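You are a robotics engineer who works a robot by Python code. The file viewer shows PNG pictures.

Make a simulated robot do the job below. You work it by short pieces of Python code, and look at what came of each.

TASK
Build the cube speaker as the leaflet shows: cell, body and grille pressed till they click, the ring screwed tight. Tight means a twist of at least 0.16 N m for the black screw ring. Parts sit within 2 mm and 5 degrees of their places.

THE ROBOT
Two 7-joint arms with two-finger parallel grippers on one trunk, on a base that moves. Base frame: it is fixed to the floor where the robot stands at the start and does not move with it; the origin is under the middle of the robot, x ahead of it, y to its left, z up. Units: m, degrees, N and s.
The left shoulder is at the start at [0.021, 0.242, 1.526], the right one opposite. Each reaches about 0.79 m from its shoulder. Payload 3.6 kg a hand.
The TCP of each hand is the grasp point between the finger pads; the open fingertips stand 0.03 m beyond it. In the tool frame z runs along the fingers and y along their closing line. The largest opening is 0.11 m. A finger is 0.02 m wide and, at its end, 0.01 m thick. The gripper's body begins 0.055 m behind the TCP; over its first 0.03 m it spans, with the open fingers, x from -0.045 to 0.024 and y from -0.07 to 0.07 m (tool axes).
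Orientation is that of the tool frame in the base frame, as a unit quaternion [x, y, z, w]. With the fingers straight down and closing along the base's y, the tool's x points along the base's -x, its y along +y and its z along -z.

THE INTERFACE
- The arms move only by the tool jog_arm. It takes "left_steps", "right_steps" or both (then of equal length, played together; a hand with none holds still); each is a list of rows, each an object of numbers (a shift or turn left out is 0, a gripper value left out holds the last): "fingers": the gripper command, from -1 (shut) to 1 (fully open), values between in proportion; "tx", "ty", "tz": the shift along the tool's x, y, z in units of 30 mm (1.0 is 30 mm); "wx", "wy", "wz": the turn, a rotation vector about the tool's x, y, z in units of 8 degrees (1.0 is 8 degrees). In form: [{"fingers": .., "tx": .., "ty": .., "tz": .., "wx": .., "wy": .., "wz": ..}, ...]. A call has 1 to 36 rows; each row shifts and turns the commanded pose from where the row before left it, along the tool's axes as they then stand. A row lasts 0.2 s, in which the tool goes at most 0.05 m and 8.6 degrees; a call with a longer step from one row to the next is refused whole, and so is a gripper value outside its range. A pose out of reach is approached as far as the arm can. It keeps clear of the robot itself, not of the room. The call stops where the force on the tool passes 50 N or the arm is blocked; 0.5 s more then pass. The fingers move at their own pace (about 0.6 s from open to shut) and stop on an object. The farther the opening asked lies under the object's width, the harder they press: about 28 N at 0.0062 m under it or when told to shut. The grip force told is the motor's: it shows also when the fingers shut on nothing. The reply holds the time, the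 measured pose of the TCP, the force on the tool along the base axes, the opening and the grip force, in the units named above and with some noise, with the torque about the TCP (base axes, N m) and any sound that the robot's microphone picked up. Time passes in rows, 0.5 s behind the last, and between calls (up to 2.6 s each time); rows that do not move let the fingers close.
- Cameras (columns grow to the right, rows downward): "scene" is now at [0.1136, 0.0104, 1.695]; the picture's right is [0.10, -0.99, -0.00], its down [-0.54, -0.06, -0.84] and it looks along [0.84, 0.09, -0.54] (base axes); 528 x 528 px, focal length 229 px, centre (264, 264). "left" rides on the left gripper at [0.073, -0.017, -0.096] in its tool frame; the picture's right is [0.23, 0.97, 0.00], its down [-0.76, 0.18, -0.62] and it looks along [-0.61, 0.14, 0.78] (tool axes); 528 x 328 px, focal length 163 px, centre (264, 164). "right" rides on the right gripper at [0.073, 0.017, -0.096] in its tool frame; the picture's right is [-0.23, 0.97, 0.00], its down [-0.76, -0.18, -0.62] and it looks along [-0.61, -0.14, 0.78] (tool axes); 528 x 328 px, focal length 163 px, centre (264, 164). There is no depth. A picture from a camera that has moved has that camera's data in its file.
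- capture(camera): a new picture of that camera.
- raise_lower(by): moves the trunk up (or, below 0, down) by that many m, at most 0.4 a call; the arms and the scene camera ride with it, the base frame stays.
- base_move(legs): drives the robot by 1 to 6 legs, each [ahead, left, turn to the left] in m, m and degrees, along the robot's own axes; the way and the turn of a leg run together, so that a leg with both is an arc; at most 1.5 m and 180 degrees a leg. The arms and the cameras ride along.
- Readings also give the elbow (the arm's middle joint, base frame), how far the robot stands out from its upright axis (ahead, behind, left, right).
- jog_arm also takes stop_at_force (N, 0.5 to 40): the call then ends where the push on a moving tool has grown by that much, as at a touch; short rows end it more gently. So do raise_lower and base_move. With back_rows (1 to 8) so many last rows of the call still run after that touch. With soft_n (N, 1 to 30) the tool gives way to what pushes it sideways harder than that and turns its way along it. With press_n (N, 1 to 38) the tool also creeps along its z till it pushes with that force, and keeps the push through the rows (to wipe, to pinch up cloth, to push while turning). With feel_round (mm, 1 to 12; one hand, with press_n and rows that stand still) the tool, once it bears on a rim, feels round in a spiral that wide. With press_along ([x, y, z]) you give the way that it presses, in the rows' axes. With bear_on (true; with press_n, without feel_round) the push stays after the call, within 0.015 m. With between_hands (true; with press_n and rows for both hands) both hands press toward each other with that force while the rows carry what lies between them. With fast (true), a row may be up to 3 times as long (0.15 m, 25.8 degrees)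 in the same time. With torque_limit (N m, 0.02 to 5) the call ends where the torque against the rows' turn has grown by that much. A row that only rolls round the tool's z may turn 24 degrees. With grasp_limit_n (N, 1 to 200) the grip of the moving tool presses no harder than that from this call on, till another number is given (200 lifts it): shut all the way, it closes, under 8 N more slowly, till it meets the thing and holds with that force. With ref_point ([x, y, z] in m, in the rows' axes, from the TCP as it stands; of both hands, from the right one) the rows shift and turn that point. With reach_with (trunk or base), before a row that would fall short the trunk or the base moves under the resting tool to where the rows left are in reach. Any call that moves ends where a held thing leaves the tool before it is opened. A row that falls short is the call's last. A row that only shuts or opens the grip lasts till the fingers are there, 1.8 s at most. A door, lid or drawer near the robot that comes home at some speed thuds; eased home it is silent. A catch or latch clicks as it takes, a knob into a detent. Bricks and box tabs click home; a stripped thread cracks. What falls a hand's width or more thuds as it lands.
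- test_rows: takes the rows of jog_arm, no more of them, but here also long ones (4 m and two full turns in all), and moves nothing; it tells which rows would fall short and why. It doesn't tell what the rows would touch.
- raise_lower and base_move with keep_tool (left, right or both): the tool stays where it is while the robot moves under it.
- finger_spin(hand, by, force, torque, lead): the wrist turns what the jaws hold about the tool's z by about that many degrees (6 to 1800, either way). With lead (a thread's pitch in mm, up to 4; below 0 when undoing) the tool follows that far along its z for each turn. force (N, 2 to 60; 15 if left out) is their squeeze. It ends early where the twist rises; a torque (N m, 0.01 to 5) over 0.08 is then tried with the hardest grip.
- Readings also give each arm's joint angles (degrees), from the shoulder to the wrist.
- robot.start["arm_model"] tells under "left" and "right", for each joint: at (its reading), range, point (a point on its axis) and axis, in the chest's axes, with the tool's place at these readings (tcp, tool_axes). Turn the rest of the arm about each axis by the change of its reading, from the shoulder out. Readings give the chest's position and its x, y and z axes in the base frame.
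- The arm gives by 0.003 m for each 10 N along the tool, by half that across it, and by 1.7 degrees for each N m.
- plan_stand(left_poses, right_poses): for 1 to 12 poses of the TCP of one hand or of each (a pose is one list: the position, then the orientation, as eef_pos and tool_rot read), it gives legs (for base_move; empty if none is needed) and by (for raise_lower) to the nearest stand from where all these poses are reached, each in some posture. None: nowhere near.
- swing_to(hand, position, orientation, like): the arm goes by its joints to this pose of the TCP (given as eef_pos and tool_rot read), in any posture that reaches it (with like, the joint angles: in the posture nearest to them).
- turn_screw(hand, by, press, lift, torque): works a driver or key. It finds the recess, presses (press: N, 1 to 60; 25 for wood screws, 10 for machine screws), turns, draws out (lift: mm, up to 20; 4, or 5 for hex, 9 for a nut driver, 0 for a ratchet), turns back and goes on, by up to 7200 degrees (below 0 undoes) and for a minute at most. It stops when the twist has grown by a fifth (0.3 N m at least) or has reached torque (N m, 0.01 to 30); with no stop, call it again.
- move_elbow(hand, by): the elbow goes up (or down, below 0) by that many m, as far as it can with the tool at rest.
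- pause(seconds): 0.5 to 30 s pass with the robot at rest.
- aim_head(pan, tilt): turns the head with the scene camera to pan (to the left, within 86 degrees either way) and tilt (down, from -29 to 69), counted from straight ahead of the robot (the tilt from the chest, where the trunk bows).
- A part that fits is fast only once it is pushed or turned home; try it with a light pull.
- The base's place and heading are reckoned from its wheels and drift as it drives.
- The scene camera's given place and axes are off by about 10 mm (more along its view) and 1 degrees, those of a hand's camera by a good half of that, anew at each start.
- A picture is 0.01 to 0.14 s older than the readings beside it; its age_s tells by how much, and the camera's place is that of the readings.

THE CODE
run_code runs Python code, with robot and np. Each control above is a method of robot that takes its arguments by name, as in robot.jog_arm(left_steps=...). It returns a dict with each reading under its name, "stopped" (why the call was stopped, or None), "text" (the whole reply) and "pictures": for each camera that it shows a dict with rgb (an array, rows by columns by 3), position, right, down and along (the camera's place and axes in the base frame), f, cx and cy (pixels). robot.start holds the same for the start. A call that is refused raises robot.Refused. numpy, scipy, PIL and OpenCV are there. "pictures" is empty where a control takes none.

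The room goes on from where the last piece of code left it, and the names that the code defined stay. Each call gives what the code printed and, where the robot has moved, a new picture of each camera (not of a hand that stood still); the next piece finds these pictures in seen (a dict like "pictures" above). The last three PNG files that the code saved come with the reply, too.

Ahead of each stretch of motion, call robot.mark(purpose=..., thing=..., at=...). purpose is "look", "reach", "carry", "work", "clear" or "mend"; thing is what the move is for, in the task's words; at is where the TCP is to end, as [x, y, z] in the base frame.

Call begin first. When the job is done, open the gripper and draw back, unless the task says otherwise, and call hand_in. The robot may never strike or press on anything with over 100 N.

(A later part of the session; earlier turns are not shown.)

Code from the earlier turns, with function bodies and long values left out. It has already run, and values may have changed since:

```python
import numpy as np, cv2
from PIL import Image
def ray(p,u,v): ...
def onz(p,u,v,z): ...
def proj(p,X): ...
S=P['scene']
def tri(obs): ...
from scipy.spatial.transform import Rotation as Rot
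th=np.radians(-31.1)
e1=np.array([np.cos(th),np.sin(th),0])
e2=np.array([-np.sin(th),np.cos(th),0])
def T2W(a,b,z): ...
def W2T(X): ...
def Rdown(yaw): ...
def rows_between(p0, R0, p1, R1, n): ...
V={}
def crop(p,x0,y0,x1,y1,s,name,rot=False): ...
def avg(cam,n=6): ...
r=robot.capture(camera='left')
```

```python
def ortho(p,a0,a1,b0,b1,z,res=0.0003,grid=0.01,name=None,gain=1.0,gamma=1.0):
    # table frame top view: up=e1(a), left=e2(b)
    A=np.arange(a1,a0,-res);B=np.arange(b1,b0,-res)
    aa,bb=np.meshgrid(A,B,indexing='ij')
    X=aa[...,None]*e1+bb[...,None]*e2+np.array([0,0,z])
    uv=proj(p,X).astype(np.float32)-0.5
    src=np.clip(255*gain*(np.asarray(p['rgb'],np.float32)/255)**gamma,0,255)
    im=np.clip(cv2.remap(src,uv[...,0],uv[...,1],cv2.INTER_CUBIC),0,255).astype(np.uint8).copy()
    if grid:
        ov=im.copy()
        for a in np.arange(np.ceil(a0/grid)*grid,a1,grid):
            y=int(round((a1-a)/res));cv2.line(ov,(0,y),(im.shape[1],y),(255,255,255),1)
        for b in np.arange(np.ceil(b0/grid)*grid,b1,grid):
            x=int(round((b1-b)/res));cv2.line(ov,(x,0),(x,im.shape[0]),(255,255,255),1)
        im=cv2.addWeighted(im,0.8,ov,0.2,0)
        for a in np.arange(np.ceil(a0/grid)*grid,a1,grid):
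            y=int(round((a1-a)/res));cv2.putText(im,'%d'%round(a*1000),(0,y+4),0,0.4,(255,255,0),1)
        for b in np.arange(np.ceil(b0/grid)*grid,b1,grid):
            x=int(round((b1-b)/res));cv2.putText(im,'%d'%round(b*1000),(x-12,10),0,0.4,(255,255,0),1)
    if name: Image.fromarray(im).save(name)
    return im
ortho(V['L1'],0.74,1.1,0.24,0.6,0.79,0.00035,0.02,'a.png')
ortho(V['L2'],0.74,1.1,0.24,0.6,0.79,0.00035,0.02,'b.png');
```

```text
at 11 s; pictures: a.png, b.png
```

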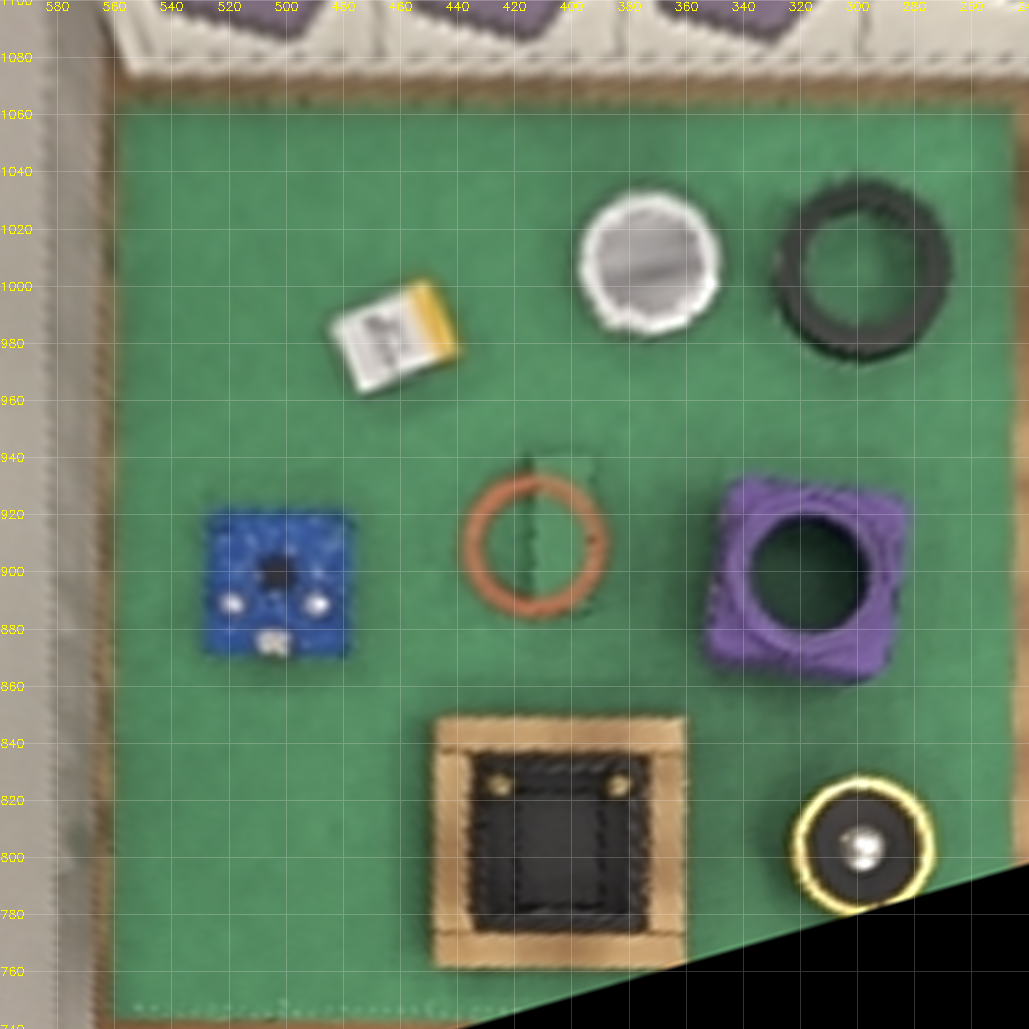

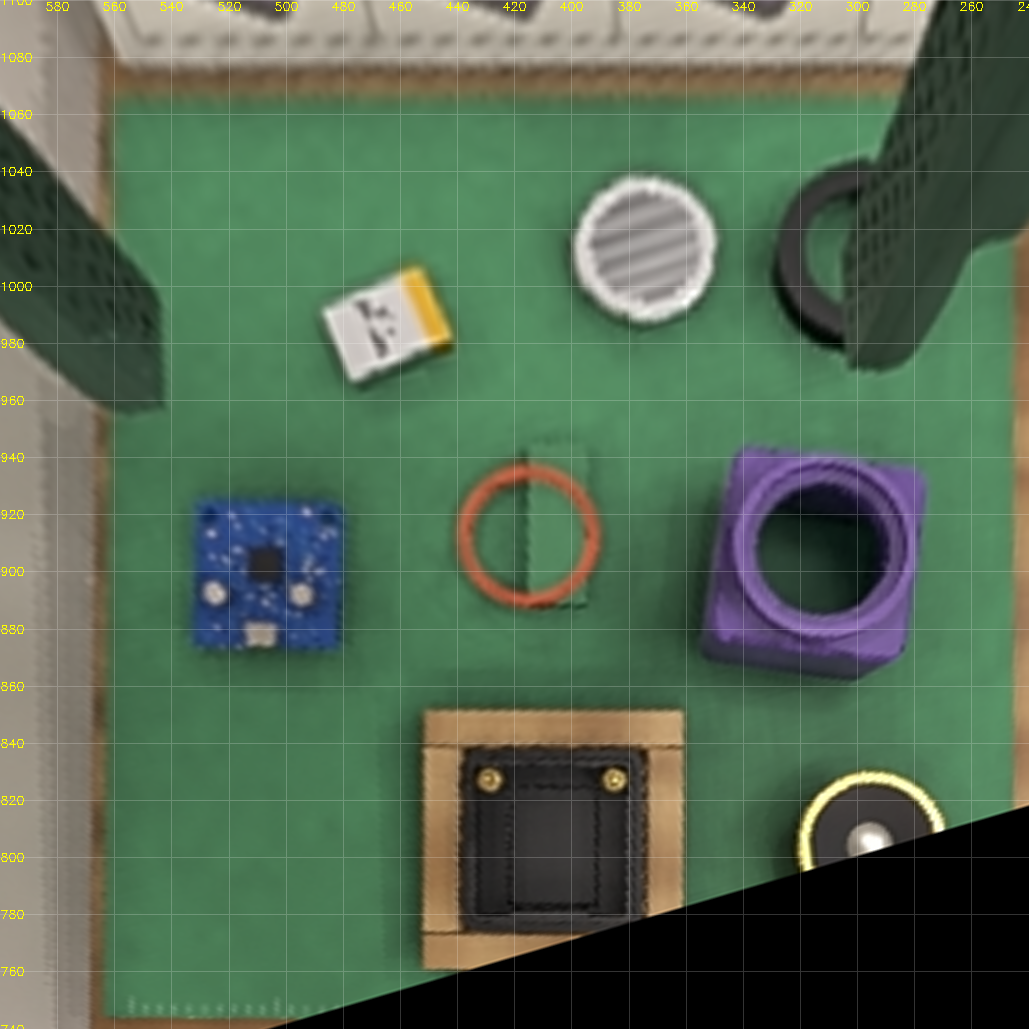

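```python
from scipy.optimize import least_squares
AM=robot.start['arm_model']
def fk(hand,q):
    m=AM[hand];Rm=np.eye(3);t=np.zeros(3);pts=[]
    for i in range(7):
        ax=np.array(m['axis'][i]);ax=ax/np.linalg.norm(ax);p=np.array(m['point'][i])
        pts.append(Rm@p+t)
        Ri=Rot.from_rotvec(ax*np.radians(q[i]-m['at'][i])).as_matrix()
        t=Rm@(p-Ri@p)+t;Rm=Rm@Ri
    return Rm@np.array(m['tcp'])+t,Rm@np.array(m['tool_axes']).T,np.array(pts)
last=robot.pause(seconds=0.5) if False else None
cp=np.array([0.4707,-0.122,1.3263]);cA=np.array([[0.8827,-0.4672,-0.0516],[0.4678,0.8838,0.0001],[0.0456,-0.0242,0.9987]]).T
p,Rm,pts=fk('left',[29.3,-13.5,13.9,93.8,52.6,-163.1,57.1]);print(cp+cA@p,cp+cA@pts[3],W2T(cp),W2T(cp+cA@pts[1]))
def RT(yaw): return Rdown(np.degrees(th)+yaw)
def swivel_scan(hand,cp,cA,pT,yaw):
    # analytic elbow circle; returns for swivel angles: elbow (table frame), forearm bend, inward angle
    sh=cp+cA@np.array(AM[hand]['point'][1]);w=T2W(*pT)+[0,0,0.19]
    l1,l2=0.313,0.289;d=np.linalg.norm(w-sh)
    if d>l1+l2-0.005: return d,[]
    u=(w-sh)/d;x=(l1*l1-l2*l2+d*d)/(2*d);h=np.sqrt(l1*l1-x*x)
    dn=np.array([0,0,-1.]);dn-=u*(dn@u);dn/=np.linalg.norm(dn);out=np.cross(u,dn)
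    sg=1 if hand=='left' else -1
    if (out@cA[:,1])*sg<0: out=-out
    res=[]
    for s in range(-90,121,5):
        el=sh+u*x+h*(np.cos(np.radians(s))*dn+np.sin(np.radians(s))*out)
        f=(w-el)/l2;bend=np.degrees(np.arccos(-f[2]));j2=np.degrees(np.arcsin(sg*((el-sh)@cA[:,1])/l1))
        if bend<117 and j2>-22: res.append((s,W2T(el)))
    return d,res
def chest(a,b,hd,dz,fw,pit):
    Rz=Rot.from_euler('z',np.degrees(th)+hd,degrees=True)
    return T2W(a,b,1.526+dz)+Rz.apply([fw,0,0]),(Rz*Rot.from_euler('y',pit,degrees=True)).as_matrix()
tg={'cell':(0.985,0.464,0.822),'cellup':(0.985,0.464,0.88),'jig':(0.806,0.405,0.83),'jigup':(0.806,0.405,0.94),'pcb':(0.897,0.503,0.825),'ring':(1.005,0.30,0.825),'drv':(0.803,0.30,0.83),'drvup':(0.803,0.3,0.93)}
for (a,b,hd,dz,fw,pit) in [(0.4455,0.137,3.2,-0.3,0.04,6),(0.4455,0.137,3.2,-0.35,0.055,8),(0.4455,0.137,3.2,-0.4,0.07,10)]:
    c,A=chest(a,b,hd,dz,fw,pit);print('---',dz)
    for n,p in tg.items():
        d,res=swivel_scan('left',c,A,p,0)
        print(n,round(d,3),[(s,round(e[1],2)) for s,e in res if e[1]<0.52])
```

```text
[ 0.9696 -0.113   0.9764] [ 0.7123 -0.051   1.0648] [0.4661 0.1387 1.3263] [0.472  0.3812 1.3255]
--- -0.3
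cell 0.544 [(-90, np.float64(0.3)), (-85, np.float64(0.3)), (-80, np.float64(0.3)), (-75, np.float64(0.3)), (-70, np.float64(0.3)), (-65, np.float64(0.31)), (-60, np.float64(0.31)), (-55, np.float64(0.32)), (-50, np.float64(0.32)), (-45, np.float64(0.33)), (-40, np.float64(0.34)), (-35, np.float64(0.34)), (-30, np.float64(0.35)), (-25, np.float64(0.36)), (-20, np.float64(0.37)), (-15, np.float64(0.38)), (-10, np.float64(0.39)), (-5, np.float64(0.41)), (0, np.float64(0.42)), (5, np.float64(0.43)), (10, np.float64(0.44)), (15, np.float64(0.45)), (20, np.float64(0.46)), (25, np.float64(0.47)), (30, np.float64(0.48)), (35, np.float64(0.49)), (40, np.float64(0.5)), (45, np.float64(0.51)), (50, np.float64(0.52))]
cellup 0.524 [(-75, np.float64(0.28)), (-70, np.float64(0.29)), (-65, np.float64(0.29)), (-60, np.float64(0.29)), (-55, np.float64(0.3)), (-50, np.float64(0.31)), (-45, np.float64(0.32)), (-40, np.float64(0.33)), (-35, np.float64(0.34)), (-30, np.float64(0.35)), (-25, np.float64(0.36)), (-20, np.float64(0.37)), (-15, np.float64(0.38)), (-10, np.float64(0.39)), (-5, np.float64(0.41)), (0, np.float64(0.42)), (5, np.float64(0.43)), (10, np.float64(0.44)), (15, np.float64(0.46)), (20, np.float64(0.47)), (25, np.float64(0.48)), (30, np.float64(0.49)), (35, np.float64(0.5)), (40, np.float64(0.51))]
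jig 0.376 [(-30, np.float64(0.27)), (-25, np.float64(0.29)), (-20, np.float64(0.31)), (-15, np.float64(0.32)), (-10, np.float64(0.34)), (-5, np.float64(0.36)), (0, np.float64(0.39)), (5, np.float64(0.41)), (10, np.float64(0.43)), (15, np.float64(0.45)), (20, np.float64(0.47)), (25, np.float64(0.48)), (30, np.float64(0.5))]
jigup 0.329 []
pcb 0.472 [(-60, np.float64(0.28)), (-55, np.float64(0.29)), (-50, np.float64(0.29)), (-45, np.float64(0.3)), (-40, np.float64(0.31)), (-35, np.float64(0.32)), (-30, np.float64(0.34)), (-25, np.float64(0.35)), (-20, np.float64(0.36)), (-15, np.float64(0.38)), (-10, np.float64(0.39)), (-5, np.float64(0.41)), (0, np.float64(0.42)), (5, np.float64(0.44)), (10, np.float64(0.45)), (15, np.float64(0.47)), (20, np.float64(0.49)), (25, np.float64(0.5)), (30, np.float64(0.52))]
ring 0.561 [(-35, np.float64(0.28)), (-30, np.float64(0.29)), (-25, np.float64(0.3)), (-20, np.float64(0.31)), (-15, np.float64(0.32)), (-10, np.float64(0.33)), (-5, np.float64(0.34)), (0, np.float64(0.35)), (5, np.float64(0.35)), (10, np.float64(0.36)), (15, np.float64(0.37)), (20, np.float64(0.38)), (25, np.float64(0.39)), (30, np.float64(0.4)), (35, np.float64(0.41)), (40, np.float64(0.41)), (45, np.float64(0.42)), (50, np.float64(0.43)), (55, np.float64(0.43)), (60, np.float64(0.44)), (65, np.float64(0.44)), (70, np.float64(0.44)), (75, np.float64(0.45)), (80, np.float64(0.45)), (85, np.float64(0.45)), (90, np.float64(0.45)), (95, np.float64(0.45)), (100, np.float64(0.44)), (105, np.float64(0.44)), (110, np.float64(0.44)), (115, np.float64(0.43)), (120, np.float64(0.43))]
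drv 0.381 [(-25, np.float64(0.27)), (-20, np.float64(0.29)), (-15, np.float64(0.31)), (-10, np.float64(0.33)), (-5, np.float64(0.35)), (0, np.float64(0.37)), (5, np.float64(0.39)), (10, np.float64(0.41)), (15, np.float64(0.43)), (20, np.float64(0.44)), (25, np.float64(0.46)), (30, np.float64(0.48)), (35, np.float64(0.49)), (40, np.float64(0.51)), (45, np.float64(0.52)), (120, np.float64(0.52))]
drvup 0.339 [(45, np.float64(0.52))]
--- -0.35
cell 0.512 [(-65, np.float64(0.28)), (-60, np.float64(0.29)), (-55, np.float64(0.29)), (-50, np.float64(0.3)), (-45, np.float64(0.31)), (-40, np.float64(0.32)), (-35, np.float64(0.33)), (-30, np.float64(0.34)), (-25, np.float64(0.35)), (-20, np.float64(0.36)), (-15, np.float64(0.38)), (-10, np.float64(0.39)), (-5, np.float64(0.4)), (0, np.float64(0.42)), (5, np.float64(0.43)), (10, np.float64(0.44)), (15, np.float64(0.46)), (20, np.float64(0.47)), (25, np.float64(0.48)), (30, np.float64(0.5)), (35, np.float64(0.51)), (40, np.float64(0.52))]
cellup 0.497 [(-55, np.float64(0.28)), (-50, np.float64(0.29)), (-45, np.float64(0.3)), (-40, np.float64(0.31)), (-35, np.float64(0.32)), (-30, np.float64(0.34)), (-25, np.float64(0.35)), (-20, np.float64(0.36)), (-15, np.float64(0.38)), (-10, np.float64(0.39)), (-5, np.float64(0.41)), (0, np.float64(0.42)), (5, np.float64(0.43)), (10, np.float64(0.45)), (15, np.float64(0.46)), (20, np.float64(0.48)), (25, np.float64(0.49)), (30, np.float64(0.5)), (35, np.float64(0.52))]
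jig 0.338 [(30, np.float64(0.51))]
jigup 0.304 []
pcb 0.439 [(-50, np.float64(0.28)), (-45, np.float64(0.29)), (-40, np.float64(0.3)), (-35, np.float64(0.32)), (-30, np.float64(0.33)), (-25, np.float64(0.34)), (-20, np.float64(0.36)), (-15, np.float64(0.38)), (-10, np.float64(0.39)), (-5, np.float64(0.41)), (0, np.float64(0.43)), (5, np.float64(0.44)), (10, np.float64(0.46)), (15, np.float64(0.48)), (20, np.float64(0.49)), (25, np.float64(0.51))]
ring 0.53 [(-25, np.float64(0.29)), (-20, np.float64(0.3)), (-15, np.float64(0.31)), (-10, np.float64(0.32)), (-5, np.float64(0.33)), (0, np.float64(0.35)), (5, np.float64(0.36)), (10, np.float64(0.37)), (15, np.float64(0.38)), (20, np.float64(0.39)), (25, np.float64(0.41)), (30, np.float64(0.42)), (35, np.float64(0.43)), (40, np.float64(0.44)), (45, np.float64(0.44)), (50, np.float64(0.45)), (55, np.float64(0.46)), (60, np.float64(0.46)), (65, np.float64(0.47)), (70, np.float64(0.47)), (75, np.float64(0.48)), (80, np.float64(0.48)), (85, np.float64(0.48)), (90, np.float64(0.48)), (95, np.float64(0.48)), (100, np.float64(0.48)), (105, np.float64(0.47)), (110, np.float64(0.47)), (115, np.float64(0.46)), (120, np.float64(0.46))]
drv 0.344 [(30, np.float64(0.48)), (35, np.float64(0.5)), (40, np.float64(0.51))]
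drvup 0.313 []
--- -0.4
cell 0.484 [(-50, np.float64(0.29)), (-45, np.float64(0.3)), (-40, np.float64(0.31)), (-35, np.float64(0.32)), (-30, np.float64(0.33)), (-25, np.float64(0.35)), (-20, np.float64(0.36)), (-15, np.float64(0.37)), (-10, np.float64(0.39)), (-5, np.float64(0.4)), (0, np.float64(0.42)), (5, np.float64(0.43)), (10, np.float64(0.45)), (15, np.float64(0.47)), (20, np.float64(0.48)), (25, np.float64(0.49)), (30, np.float64(0.51))]
cellup 0.474 [(-50, np.float64(0.28)), (-45, np.float64(0.29)), (-40, np.float64(0.31)), (-35, np.float64(0.32))]
jig 0.304 []
jigup 0.286 []
pcb 0.409 [(-45, np.float64(0.29)), (-40, np.float64(0.3)), (-35, np.float64(0.31))]
ring 0.503 [(-20, np.float64(0.29)), (-15, np.float64(0.3)), (-10, np.float64(0.32)), (-5, np.float64(0.33)), (0, np.float64(0.35)), (5, np.float64(0.36)), (10, np.float64(0.37)), (15, np.float64(0.39)), (20, np.float64(0.4)), (25, np.float64(0.41)), (30, np.float64(0.43)), (35, np.float64(0.44)), (40, np.float64(0.45)), (45, np.float64(0.46)), (50, np.float64(0.47)), (55, np.float64(0.48)), (60, np.float64(0.48)), (65, np.float64(0.49)), (70, np.float64(0.49)), (75, np.float64(0.5)), (80, np.float64(0.5)), (85, np.float64(0.5)), (90, np.float64(0.5)), (95, np.float64(0.5)), (100, np.float64(0.5)), (105, np.float64(0.5)), (110, np.float64(0.49)), (115, np.float64(0.48)), (120, np.float64(0.48))]
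drv 0.311 []
drvup 0.294 []
at 11 s; pictures: none, as the robot has not moved
```

```python
crop(V['S2'],180,330,480,528,4,'a.png')
for (u,v) in [(250,400),(287,418),(305,426),(322,440),(326,450),(340,470),(380,495)]:
    print((u,v),[W2T(onz(V['S2'],u,v,z)) for z in (1.0,0.79,0.3)])
print('edge',W2T(onz(V['S2'],285,360,0.79)),W2T(onz(V['S2'],400,437,0.79)),W2T(onz(V['S2'],500,505,0.79)))
print(W2T(V['S2']['position']))
```

```text
(250, 400) [array([0.5885, 0.2385, 1.    ]), array([0.605 , 0.2627, 0.79  ]), array([0.6435, 0.319 , 0.3   ])]
(287, 418) [array([0.6012, 0.1711, 1.    ]), array([0.6234, 0.1647, 0.79  ]), array([0.6753, 0.1498, 0.3   ])]
(305, 426) [array([0.6079, 0.1407, 1.    ]), array([0.6332, 0.1206, 0.79  ]), array([0.6921, 0.0736, 0.3   ])]
(322, 440) [array([0.6063, 0.1095, 1.    ]), array([0.6309, 0.0752, 0.79  ]), array([ 0.6882, -0.0047,  0.3   ])]
(326, 450) [array([0.5983, 0.0991, 1.    ]), array([0.6192, 0.06  , 0.79  ]), array([ 0.668, -0.031,  0.3  ])]
(340, 470) [array([0.5881, 0.0718, 1.    ]), array([0.6044, 0.0205, 0.79  ]), array([ 0.6424, -0.0993,  0.3   ])]
(380, 495) [array([0.5942, 0.0136, 1.    ]), array([ 0.6132, -0.0641,  0.79  ]), array([ 0.6577, -0.2453,  0.3   ])]
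edge [0.7385 0.2367 0.79  ] [ 0.7363 -0.0757  0.79  ] [ 0.7331 -0.2739  0.79  ]
[0.5521 0.1852 1.4637]
at 11 s; pictures: a.png
```

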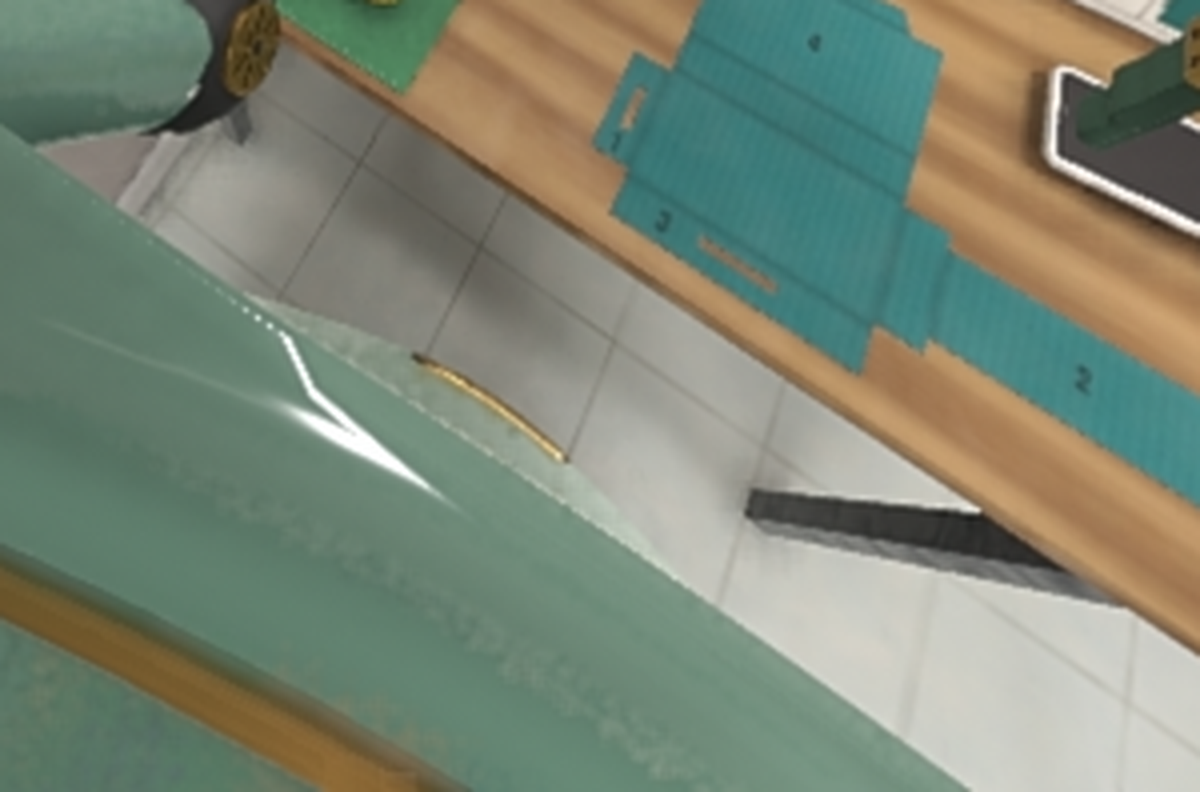

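```python
robot.mark(purpose='reach',thing='cell',at=[1.03,-0.147,0.976])
r=robot.base_move(legs=[[0.07,0.0,0.0]]);print(r['text']);last=r
V['L3']=avg('left')
ortho(V['L3'],0.82,1.12,0.24,0.6,0.79,0.00035,0.02,'a.png');
```

```text
time: 12.3
left_eef_pos: [1.0312, -0.1456, 0.9754]
left_tool_rot: [0.241, 0.97, 0.006, -0.016]
left_wrist_force: [-0.3, 0.0, -0.4]
left_wrist_torque: [-0.01, 0.01, 0.04]
left_gripper_width: 0.1103
left_finger_force: 0.0
left_joint angles: [29.3, -13.5, 13.8, 93.8, 52.6, -163.0, 57.1]
left_elbow: [0.7722, -0.0827, 1.0647]
right_eef_pos: [0.722, -0.5286, 1.0716]
right_tool_rot: [0.24, 0.971, 0.001, 0.0]
right_wrist_force: [0.2, -0.2, 0.4]
right_wrist_torque: [0.02, 0.0, 0.03]
right_gripper_width: 0.1098
right_finger_force: 0.1
right_joint angles: [53.5, 54.0, -56.4, 125.0, 117.7, -128.3, 108.2]
right_elbow: [0.4725, -0.6684, 1.2091]
trunk travel left (down, up): [-0.44, 0.323]
robot x, y, heading: [0.5152, -0.1442, -27.9]
stands out: [0.523, 0.327, 0.311, 0.552]
chest position: [0.5306, -0.1552, 1.3262]
chest axes: [[0.8834, -0.4657, -0.0524], [0.4663, 0.8846, 0.0001], [0.0463, -0.0245, 0.9986]]
head pan, tilt: [30.0, 51.9]
at 12 s; pictures: scene, right, left, a.png
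```

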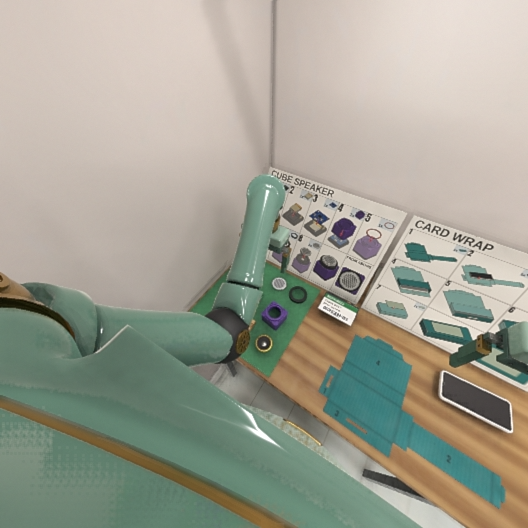

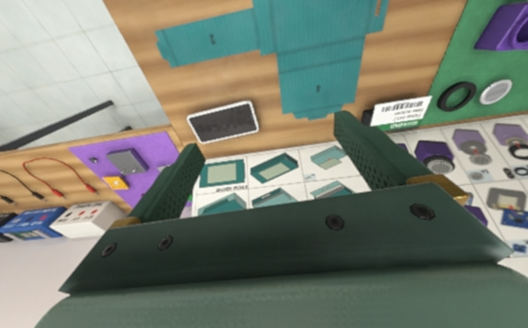

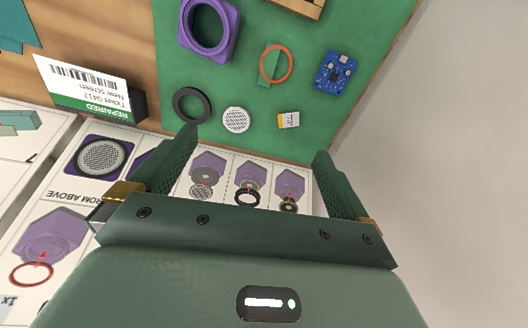

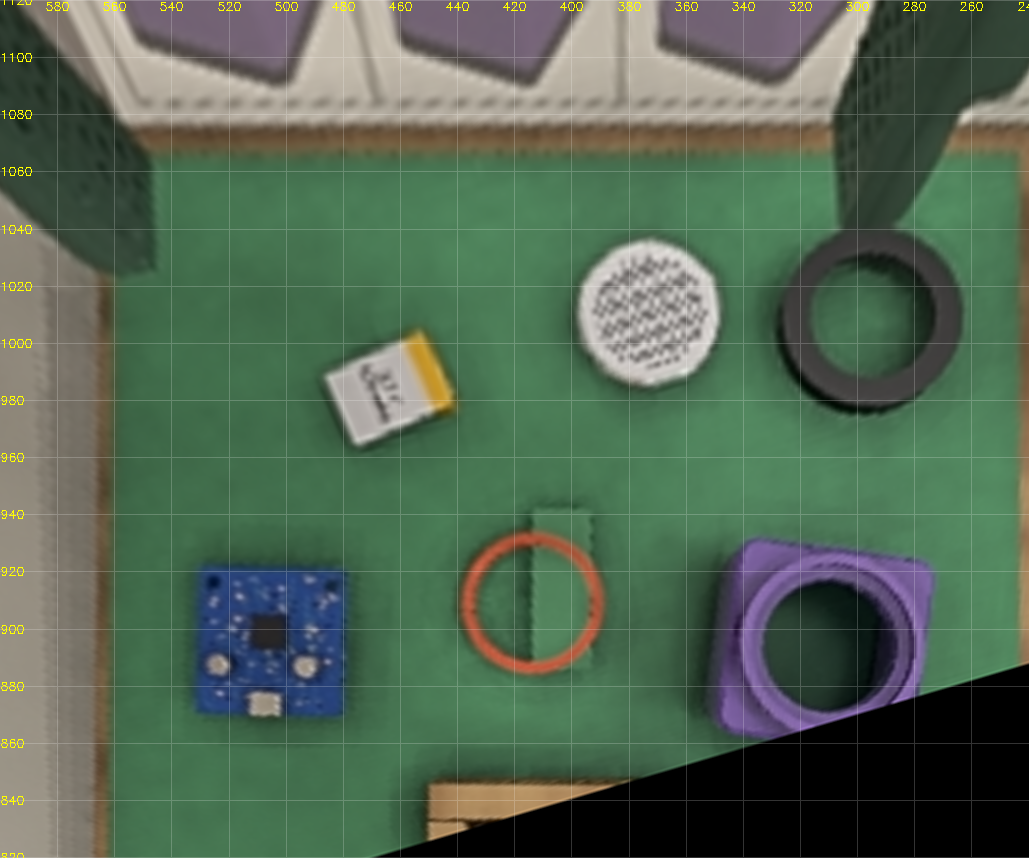

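```python
V['S3']=avg('scene');V['R3']=avg('right')
crop(V['L3'],0,110,340,328,3.5,'a.png',True)
crop(V['S3'],262,160,412,310,7,'b.png')
crop(V['L3'],165,0,375,145,5.5,'c.png',True)
```

```text
at 12 s; pictures: a.png, b.png, c.png
```

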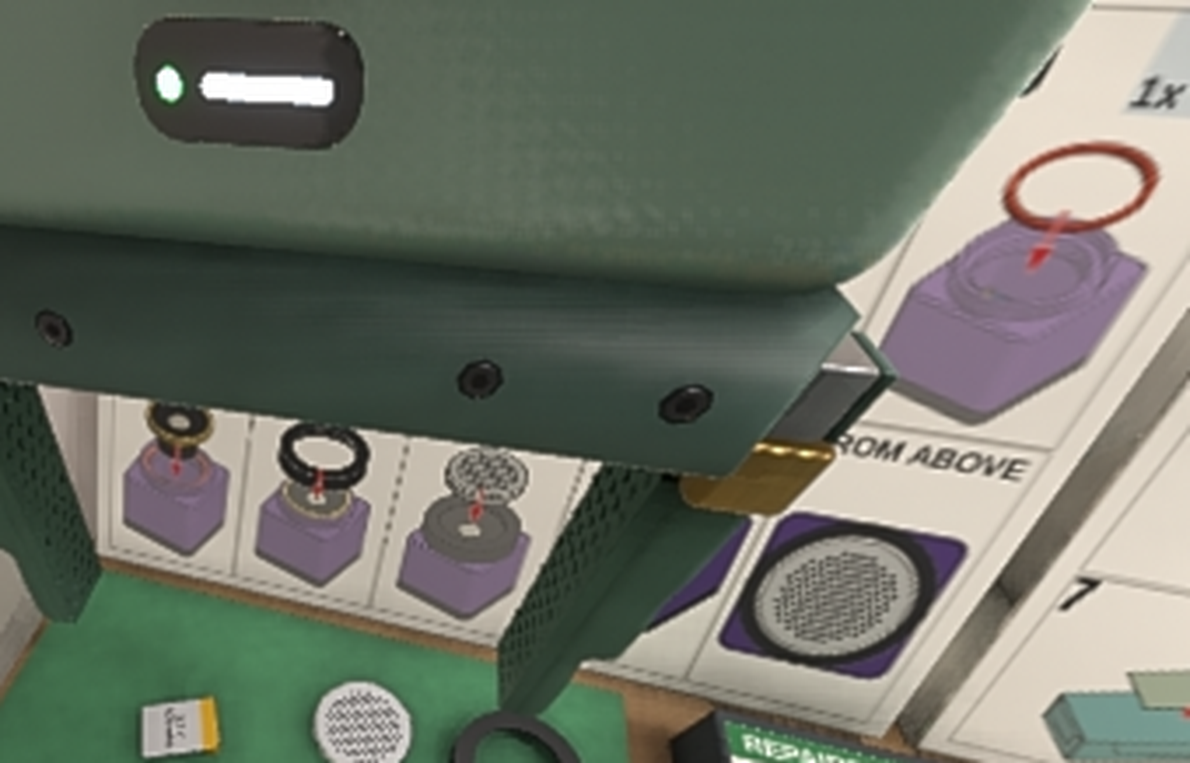

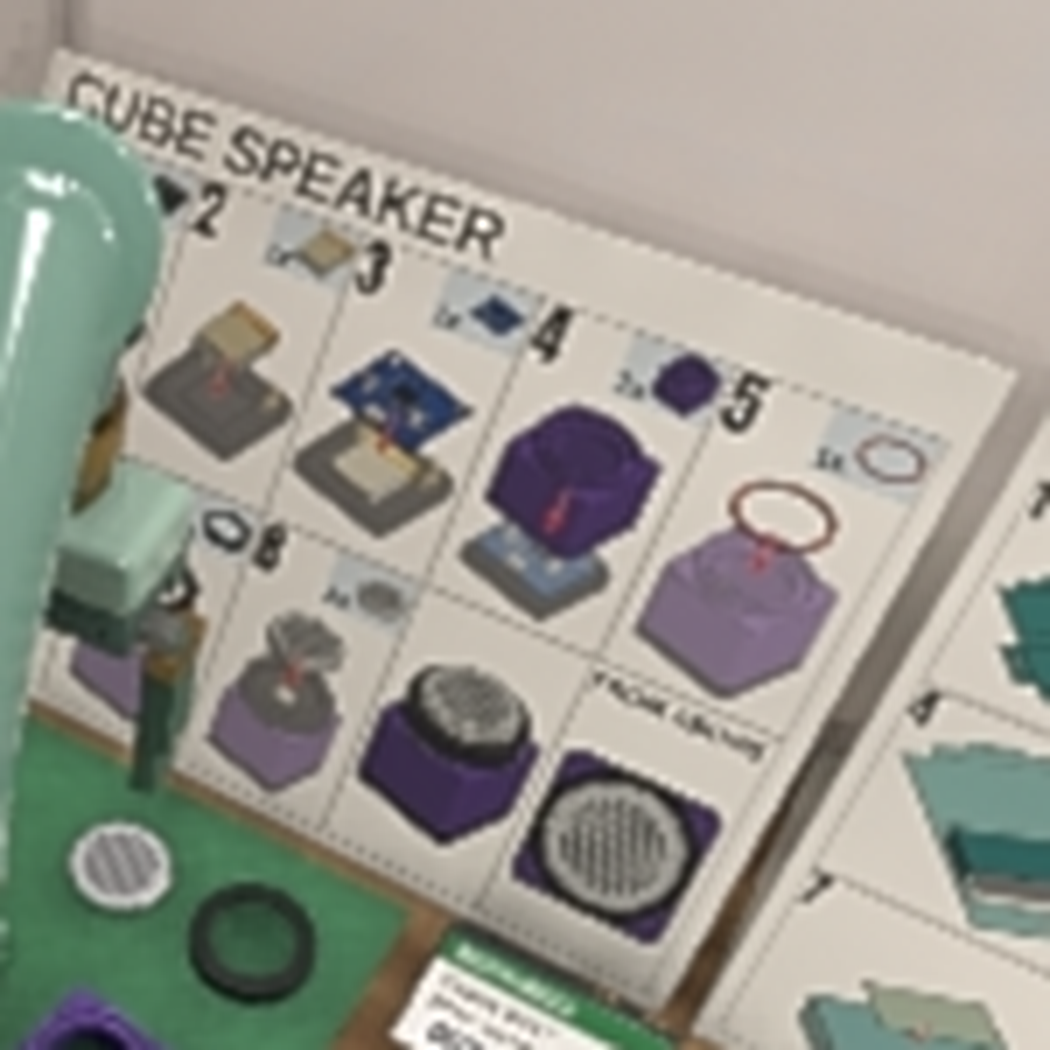

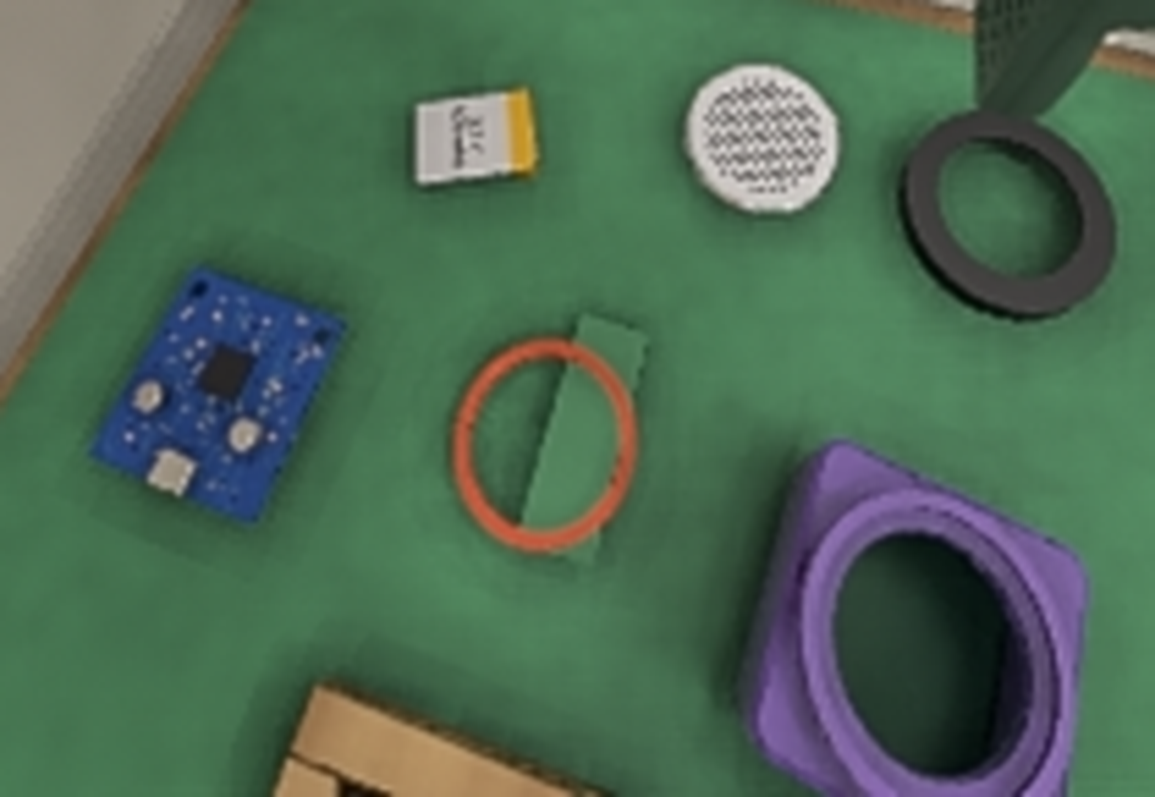

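```python
ortho(V['L2'],0.755,0.86,0.355,0.46,0.80,0.0001,0.01,'a.png',gain=1.3,gamma=0.6)
crop(V['L1'],225,165,290,210,14,'b.png',True)
crop(S,340,360,460,490,8,'c.png')
```

```text
at 12 s; pictures: a.png, b.png, c.png
```

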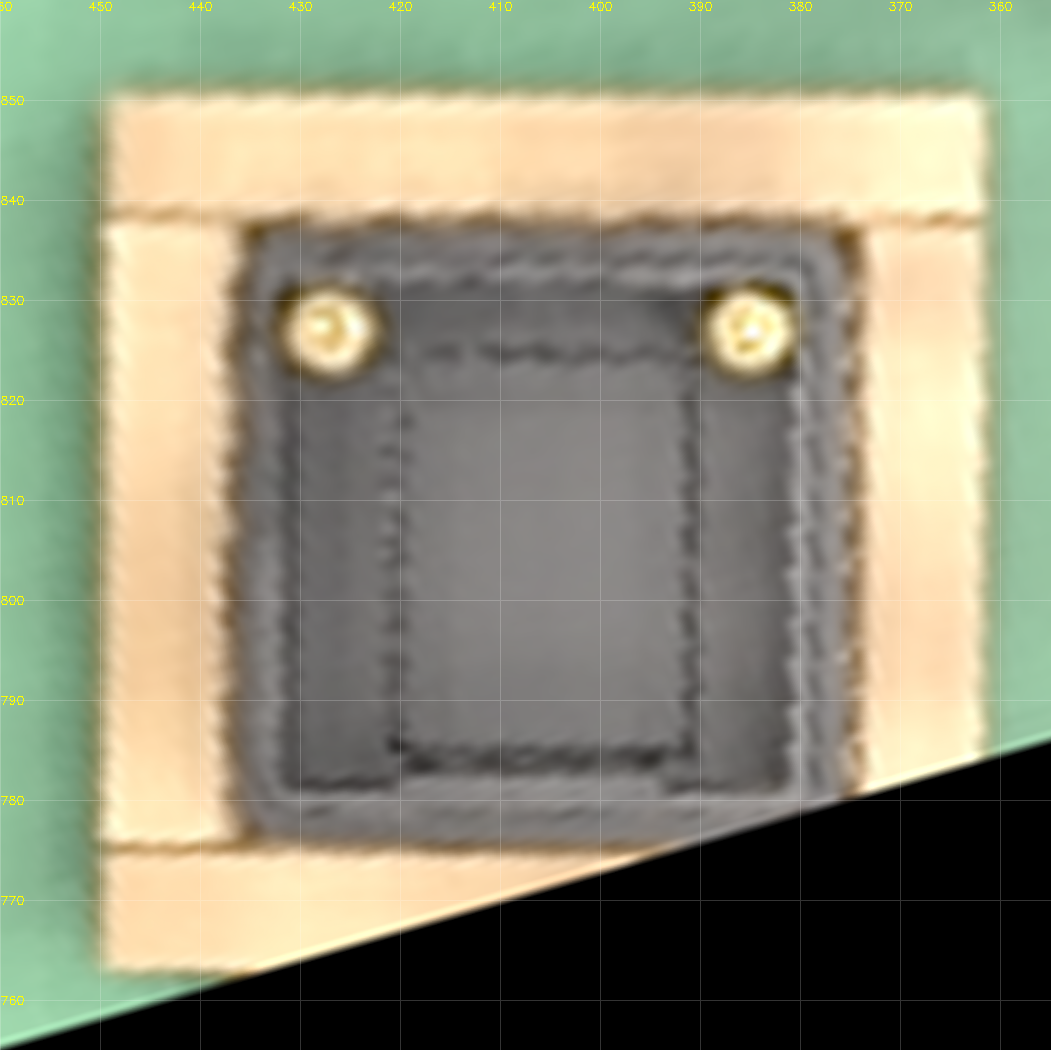

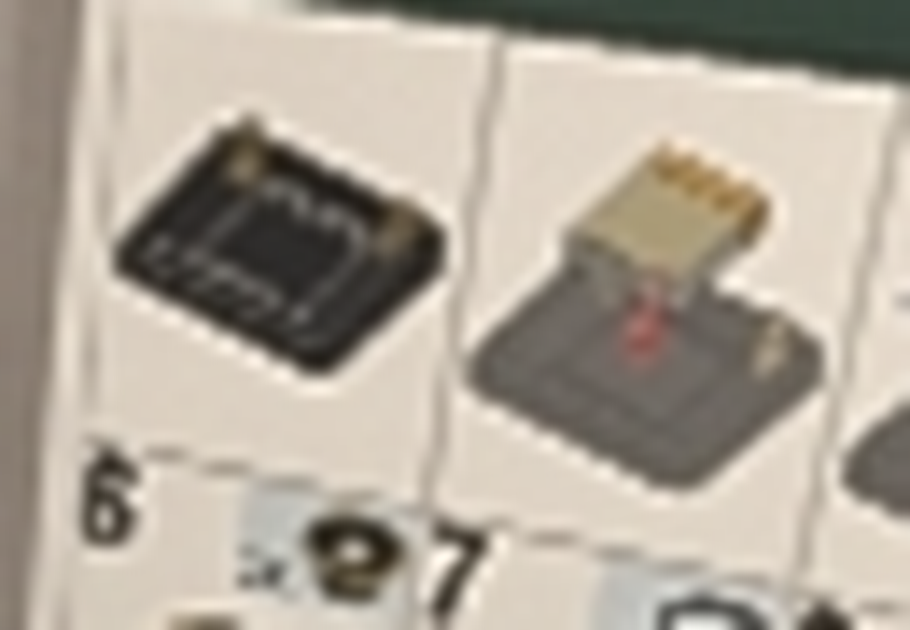

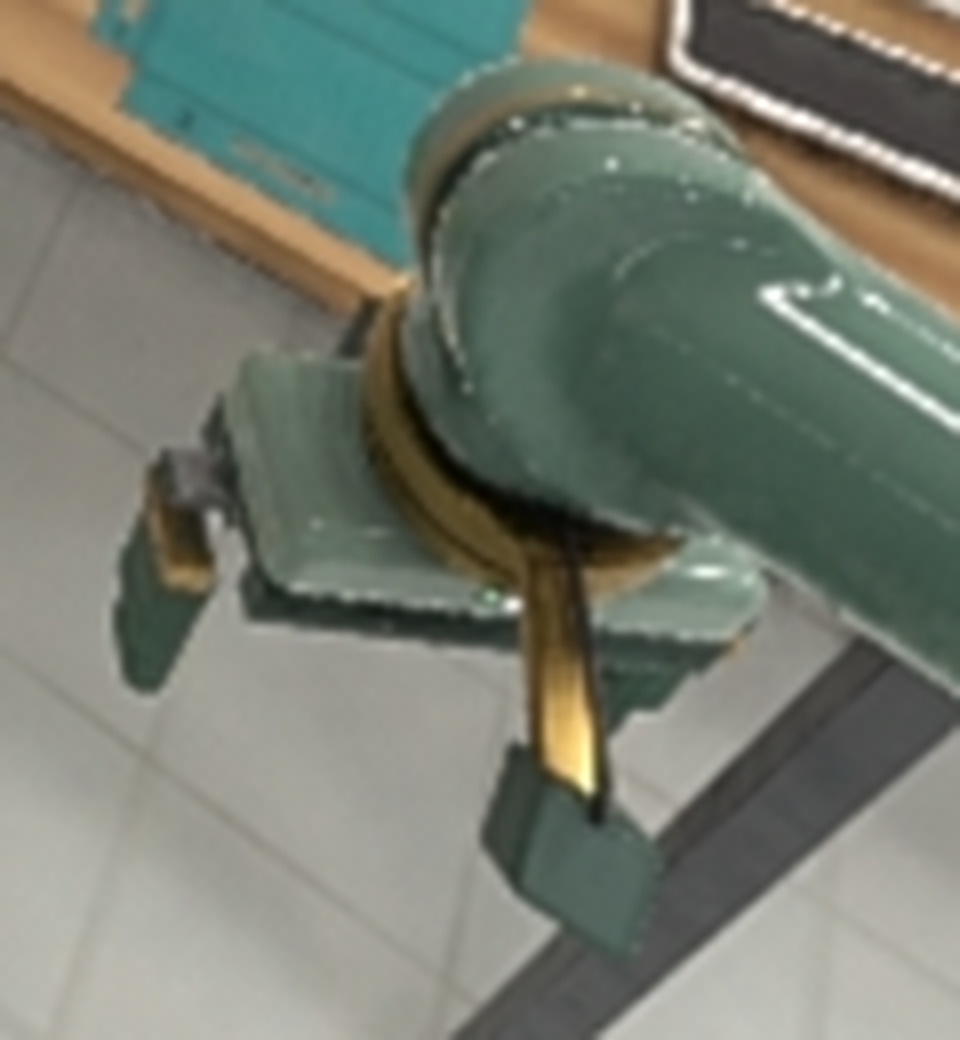

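```python
from scipy.spatial.transform import Slerp
LOG=[]
def pose(hand='left',r=None):
    r=r or last
    return np.array(r[hand+'_eef_pos']),Rot.from_quat(r[hand+'_tool_rot'])
def fcmd(w): return float(np.clip(w/0.11*2-1,-1,1))
def yaw_of(Rm):
    x=-Rm.apply([1,0,0]);return float(np.degrees(np.arctan2(x@e2,x@e1)))
def rows_from(path,p0,R0):
    rows=[];pc,Rc=np.array(p0),R0
    for p,Rn,f in path:
        d=Rc.inv().apply(p-pc)/0.03;w=np.degrees((Rc.inv()*Rn).as_rotvec())/8
        row=dict(tx=float(d[0]),ty=float(d[1]),tz=float(d[2]),wx=float(w[0]),wy=float(w[1]),wz=float(w[2]))
        if f is not None: row['fingers']=f
        rows.append(row);pc,Rc=p,Rn
    return rows
def plan(p0,R0,pts,R1,width=None,v=0.03,wmax=7.5,nmin=2,rot_span=(0,1),smooth=True):
    # polyline through pts (world) with rounded corners, eased speed
    P_=np.array([p0]+list(pts))
    seg=np.linalg.norm(np.diff(P_,axis=0),axis=1);Ltot=max(seg.sum(),1e-6);cs=np.r_[0,np.cumsum(seg)]/Ltot
    ang=np.degrees((R0.inv()*R1).magnitude())
    k=1.3 if smooth else 1.0
    n=int(max(nmin,np.ceil(k*Ltot/v),np.ceil(k*ang/wmax/(rot_span[1]-rot_span[0]))))
    t=np.arange(1,n+1)/n
    s=0.4*t+0.6*(3*t**2-2*t**3) if smooth else t
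    cs=cs+np.arange(len(cs))*1e-9;cs/=cs[-1]
    Q=np.stack([np.interp(s,cs,P_[:,i]) for i in range(3)],1)
    sl=Slerp([0,1],Rot.concatenate([R0,R1]))
    f=None if width is None else fcmd(width)
    return [(Q[i],sl(float(np.clip((s[i]-rot_span[0])/(rot_span[1]-rot_span[0]),0,1))),f) for i in range(n)]
def show(r,hand='left'):
    p,Rm=pose(hand,r);z=Rm.apply([0,0,1])
    print('t',r['time'],'stopped:',r['stopped'],'| T',W2T(p),'yaw %.2f tilt(a,b) %.2f %.2f'%(yaw_of(Rm),np.degrees(z@e1),np.degrees(z@e2)),'| F',W2T(np.array(r[hand+'_wrist_force'])).round(1),'M',W2T(np.array(r[hand+'_wrist_torque'])).round(2),'| w',r[hand+'_gripper_width'],'g',r[hand+'_finger_force'])
    print('   q',r[hand+'_joint angles'],'elbow',W2T(np.array(r[hand+'_elbow'])),'chest',W2T(np.array(r['chest position'])))
    known=('time','left_','right_','trunk travel','robot x','stands out','chest','head pan')
    for ln in r['text'].split('\n'):
        if not ln.startswith(known): print('   >>',ln)
def jog(rows,hand='left',**kw):
    global last
    r=robot.jog_arm(**{hand+'_steps':rows},**kw);last=r;LOG.append(r);show(r,hand);return r
def go(ptsT,yaw,width=None,hand='left',test=False,R1=None,kw={},**pk):
    p0,R0=pose(hand)
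    if np.ndim(ptsT)==1: ptsT=[ptsT]
    path=plan(p0,R0,[T2W(*p) for p in ptsT],R1 if R1 is not None else RT(yaw),width,**pk)
    rows=rows_from(path,p0,R0)
    if test:
        print(len(rows),robot.test_rows(**{hand+'_steps':rows})['text']);return
    return jog(rows,hand,**kw)
def mark(purpose,thing,pT): robot.mark(purpose=purpose,thing=thing,at=[float(x) for x in T2W(*pT)])
show(last)
go((0.984,0.464,0.825),-66.3,0.05,test=True)
mark('reach','cell',(0.984,0.464,0.825))
go((0.972,0.435,0.925),-33,0.05)
V['L4']=avg('left');V['L4']['r']=last
```

```text
t 12.3 stopped: None | T [0.9582 0.408  0.9754] yaw 3.20 tilt(a,b) -1.96 0.12 | F [-0.3 -0.2 -0.4] M [-0.01  0.    0.04] | w 0.1103 g 0.0
   q [29.3, -13.5, 13.8, 93.8, 52.6, -163.0, 57.1] elbow [0.7039 0.3281 1.0647] chest [0.5345 0.1412 1.3262]
13 every row is in reach
t 14.2 stopped: None | T [0.9709 0.4337 0.9255] yaw -32.91 tilt(a,b) -0.12 -0.34 | F [ 0.3 -0.7  0.1] M [0.03 0.02 0.  ] | w 0.0503 g 0.0
   q [26.4, 6.9, -3.1, 85.2, 61.4, -138.9, 19.6] elbow [0.6864 0.429  1.0537] chest [0.5335 0.1411 1.3278]
   >> left joints allow a turn about the tool's z of: [200.0, -110.0]
at 14 s; pictures: scene, left
```

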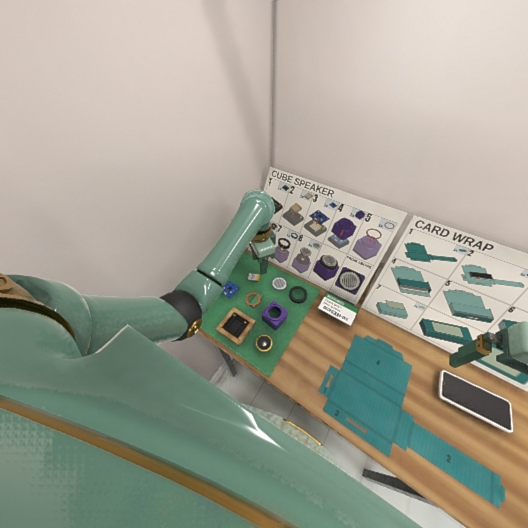

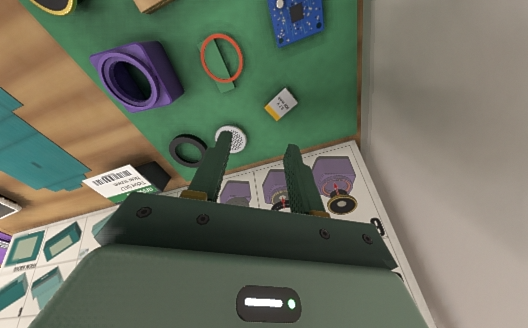

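```python
V['S4']=avg('scene')
go((0.981,0.456,0.893),-55,0.05)
V['L5']=avg('left');V['L5']['r']=last
crop(V['S4'],140,170,340,370,5,'a.png')
```

```text
t 15.4 stopped: None | T [0.981  0.4565 0.8939] yaw -54.93 tilt(a,b) 0.05 0.22 | F [-1.3 -0.4 -0.2] M [ 0.03  0.03 -0.03] | w 0.0503 g 0.0
   q [28.3, 14.5, -10.8, 76.6, 60.6, -123.6, -8.4] elbow [0.6895 0.4686 1.064 ] chest [0.5334 0.1412 1.3278]
   >> left joints allow a turn about the tool's z of: [170.0, -190.0]
at 15 s; pictures: scene, left, a.png
```

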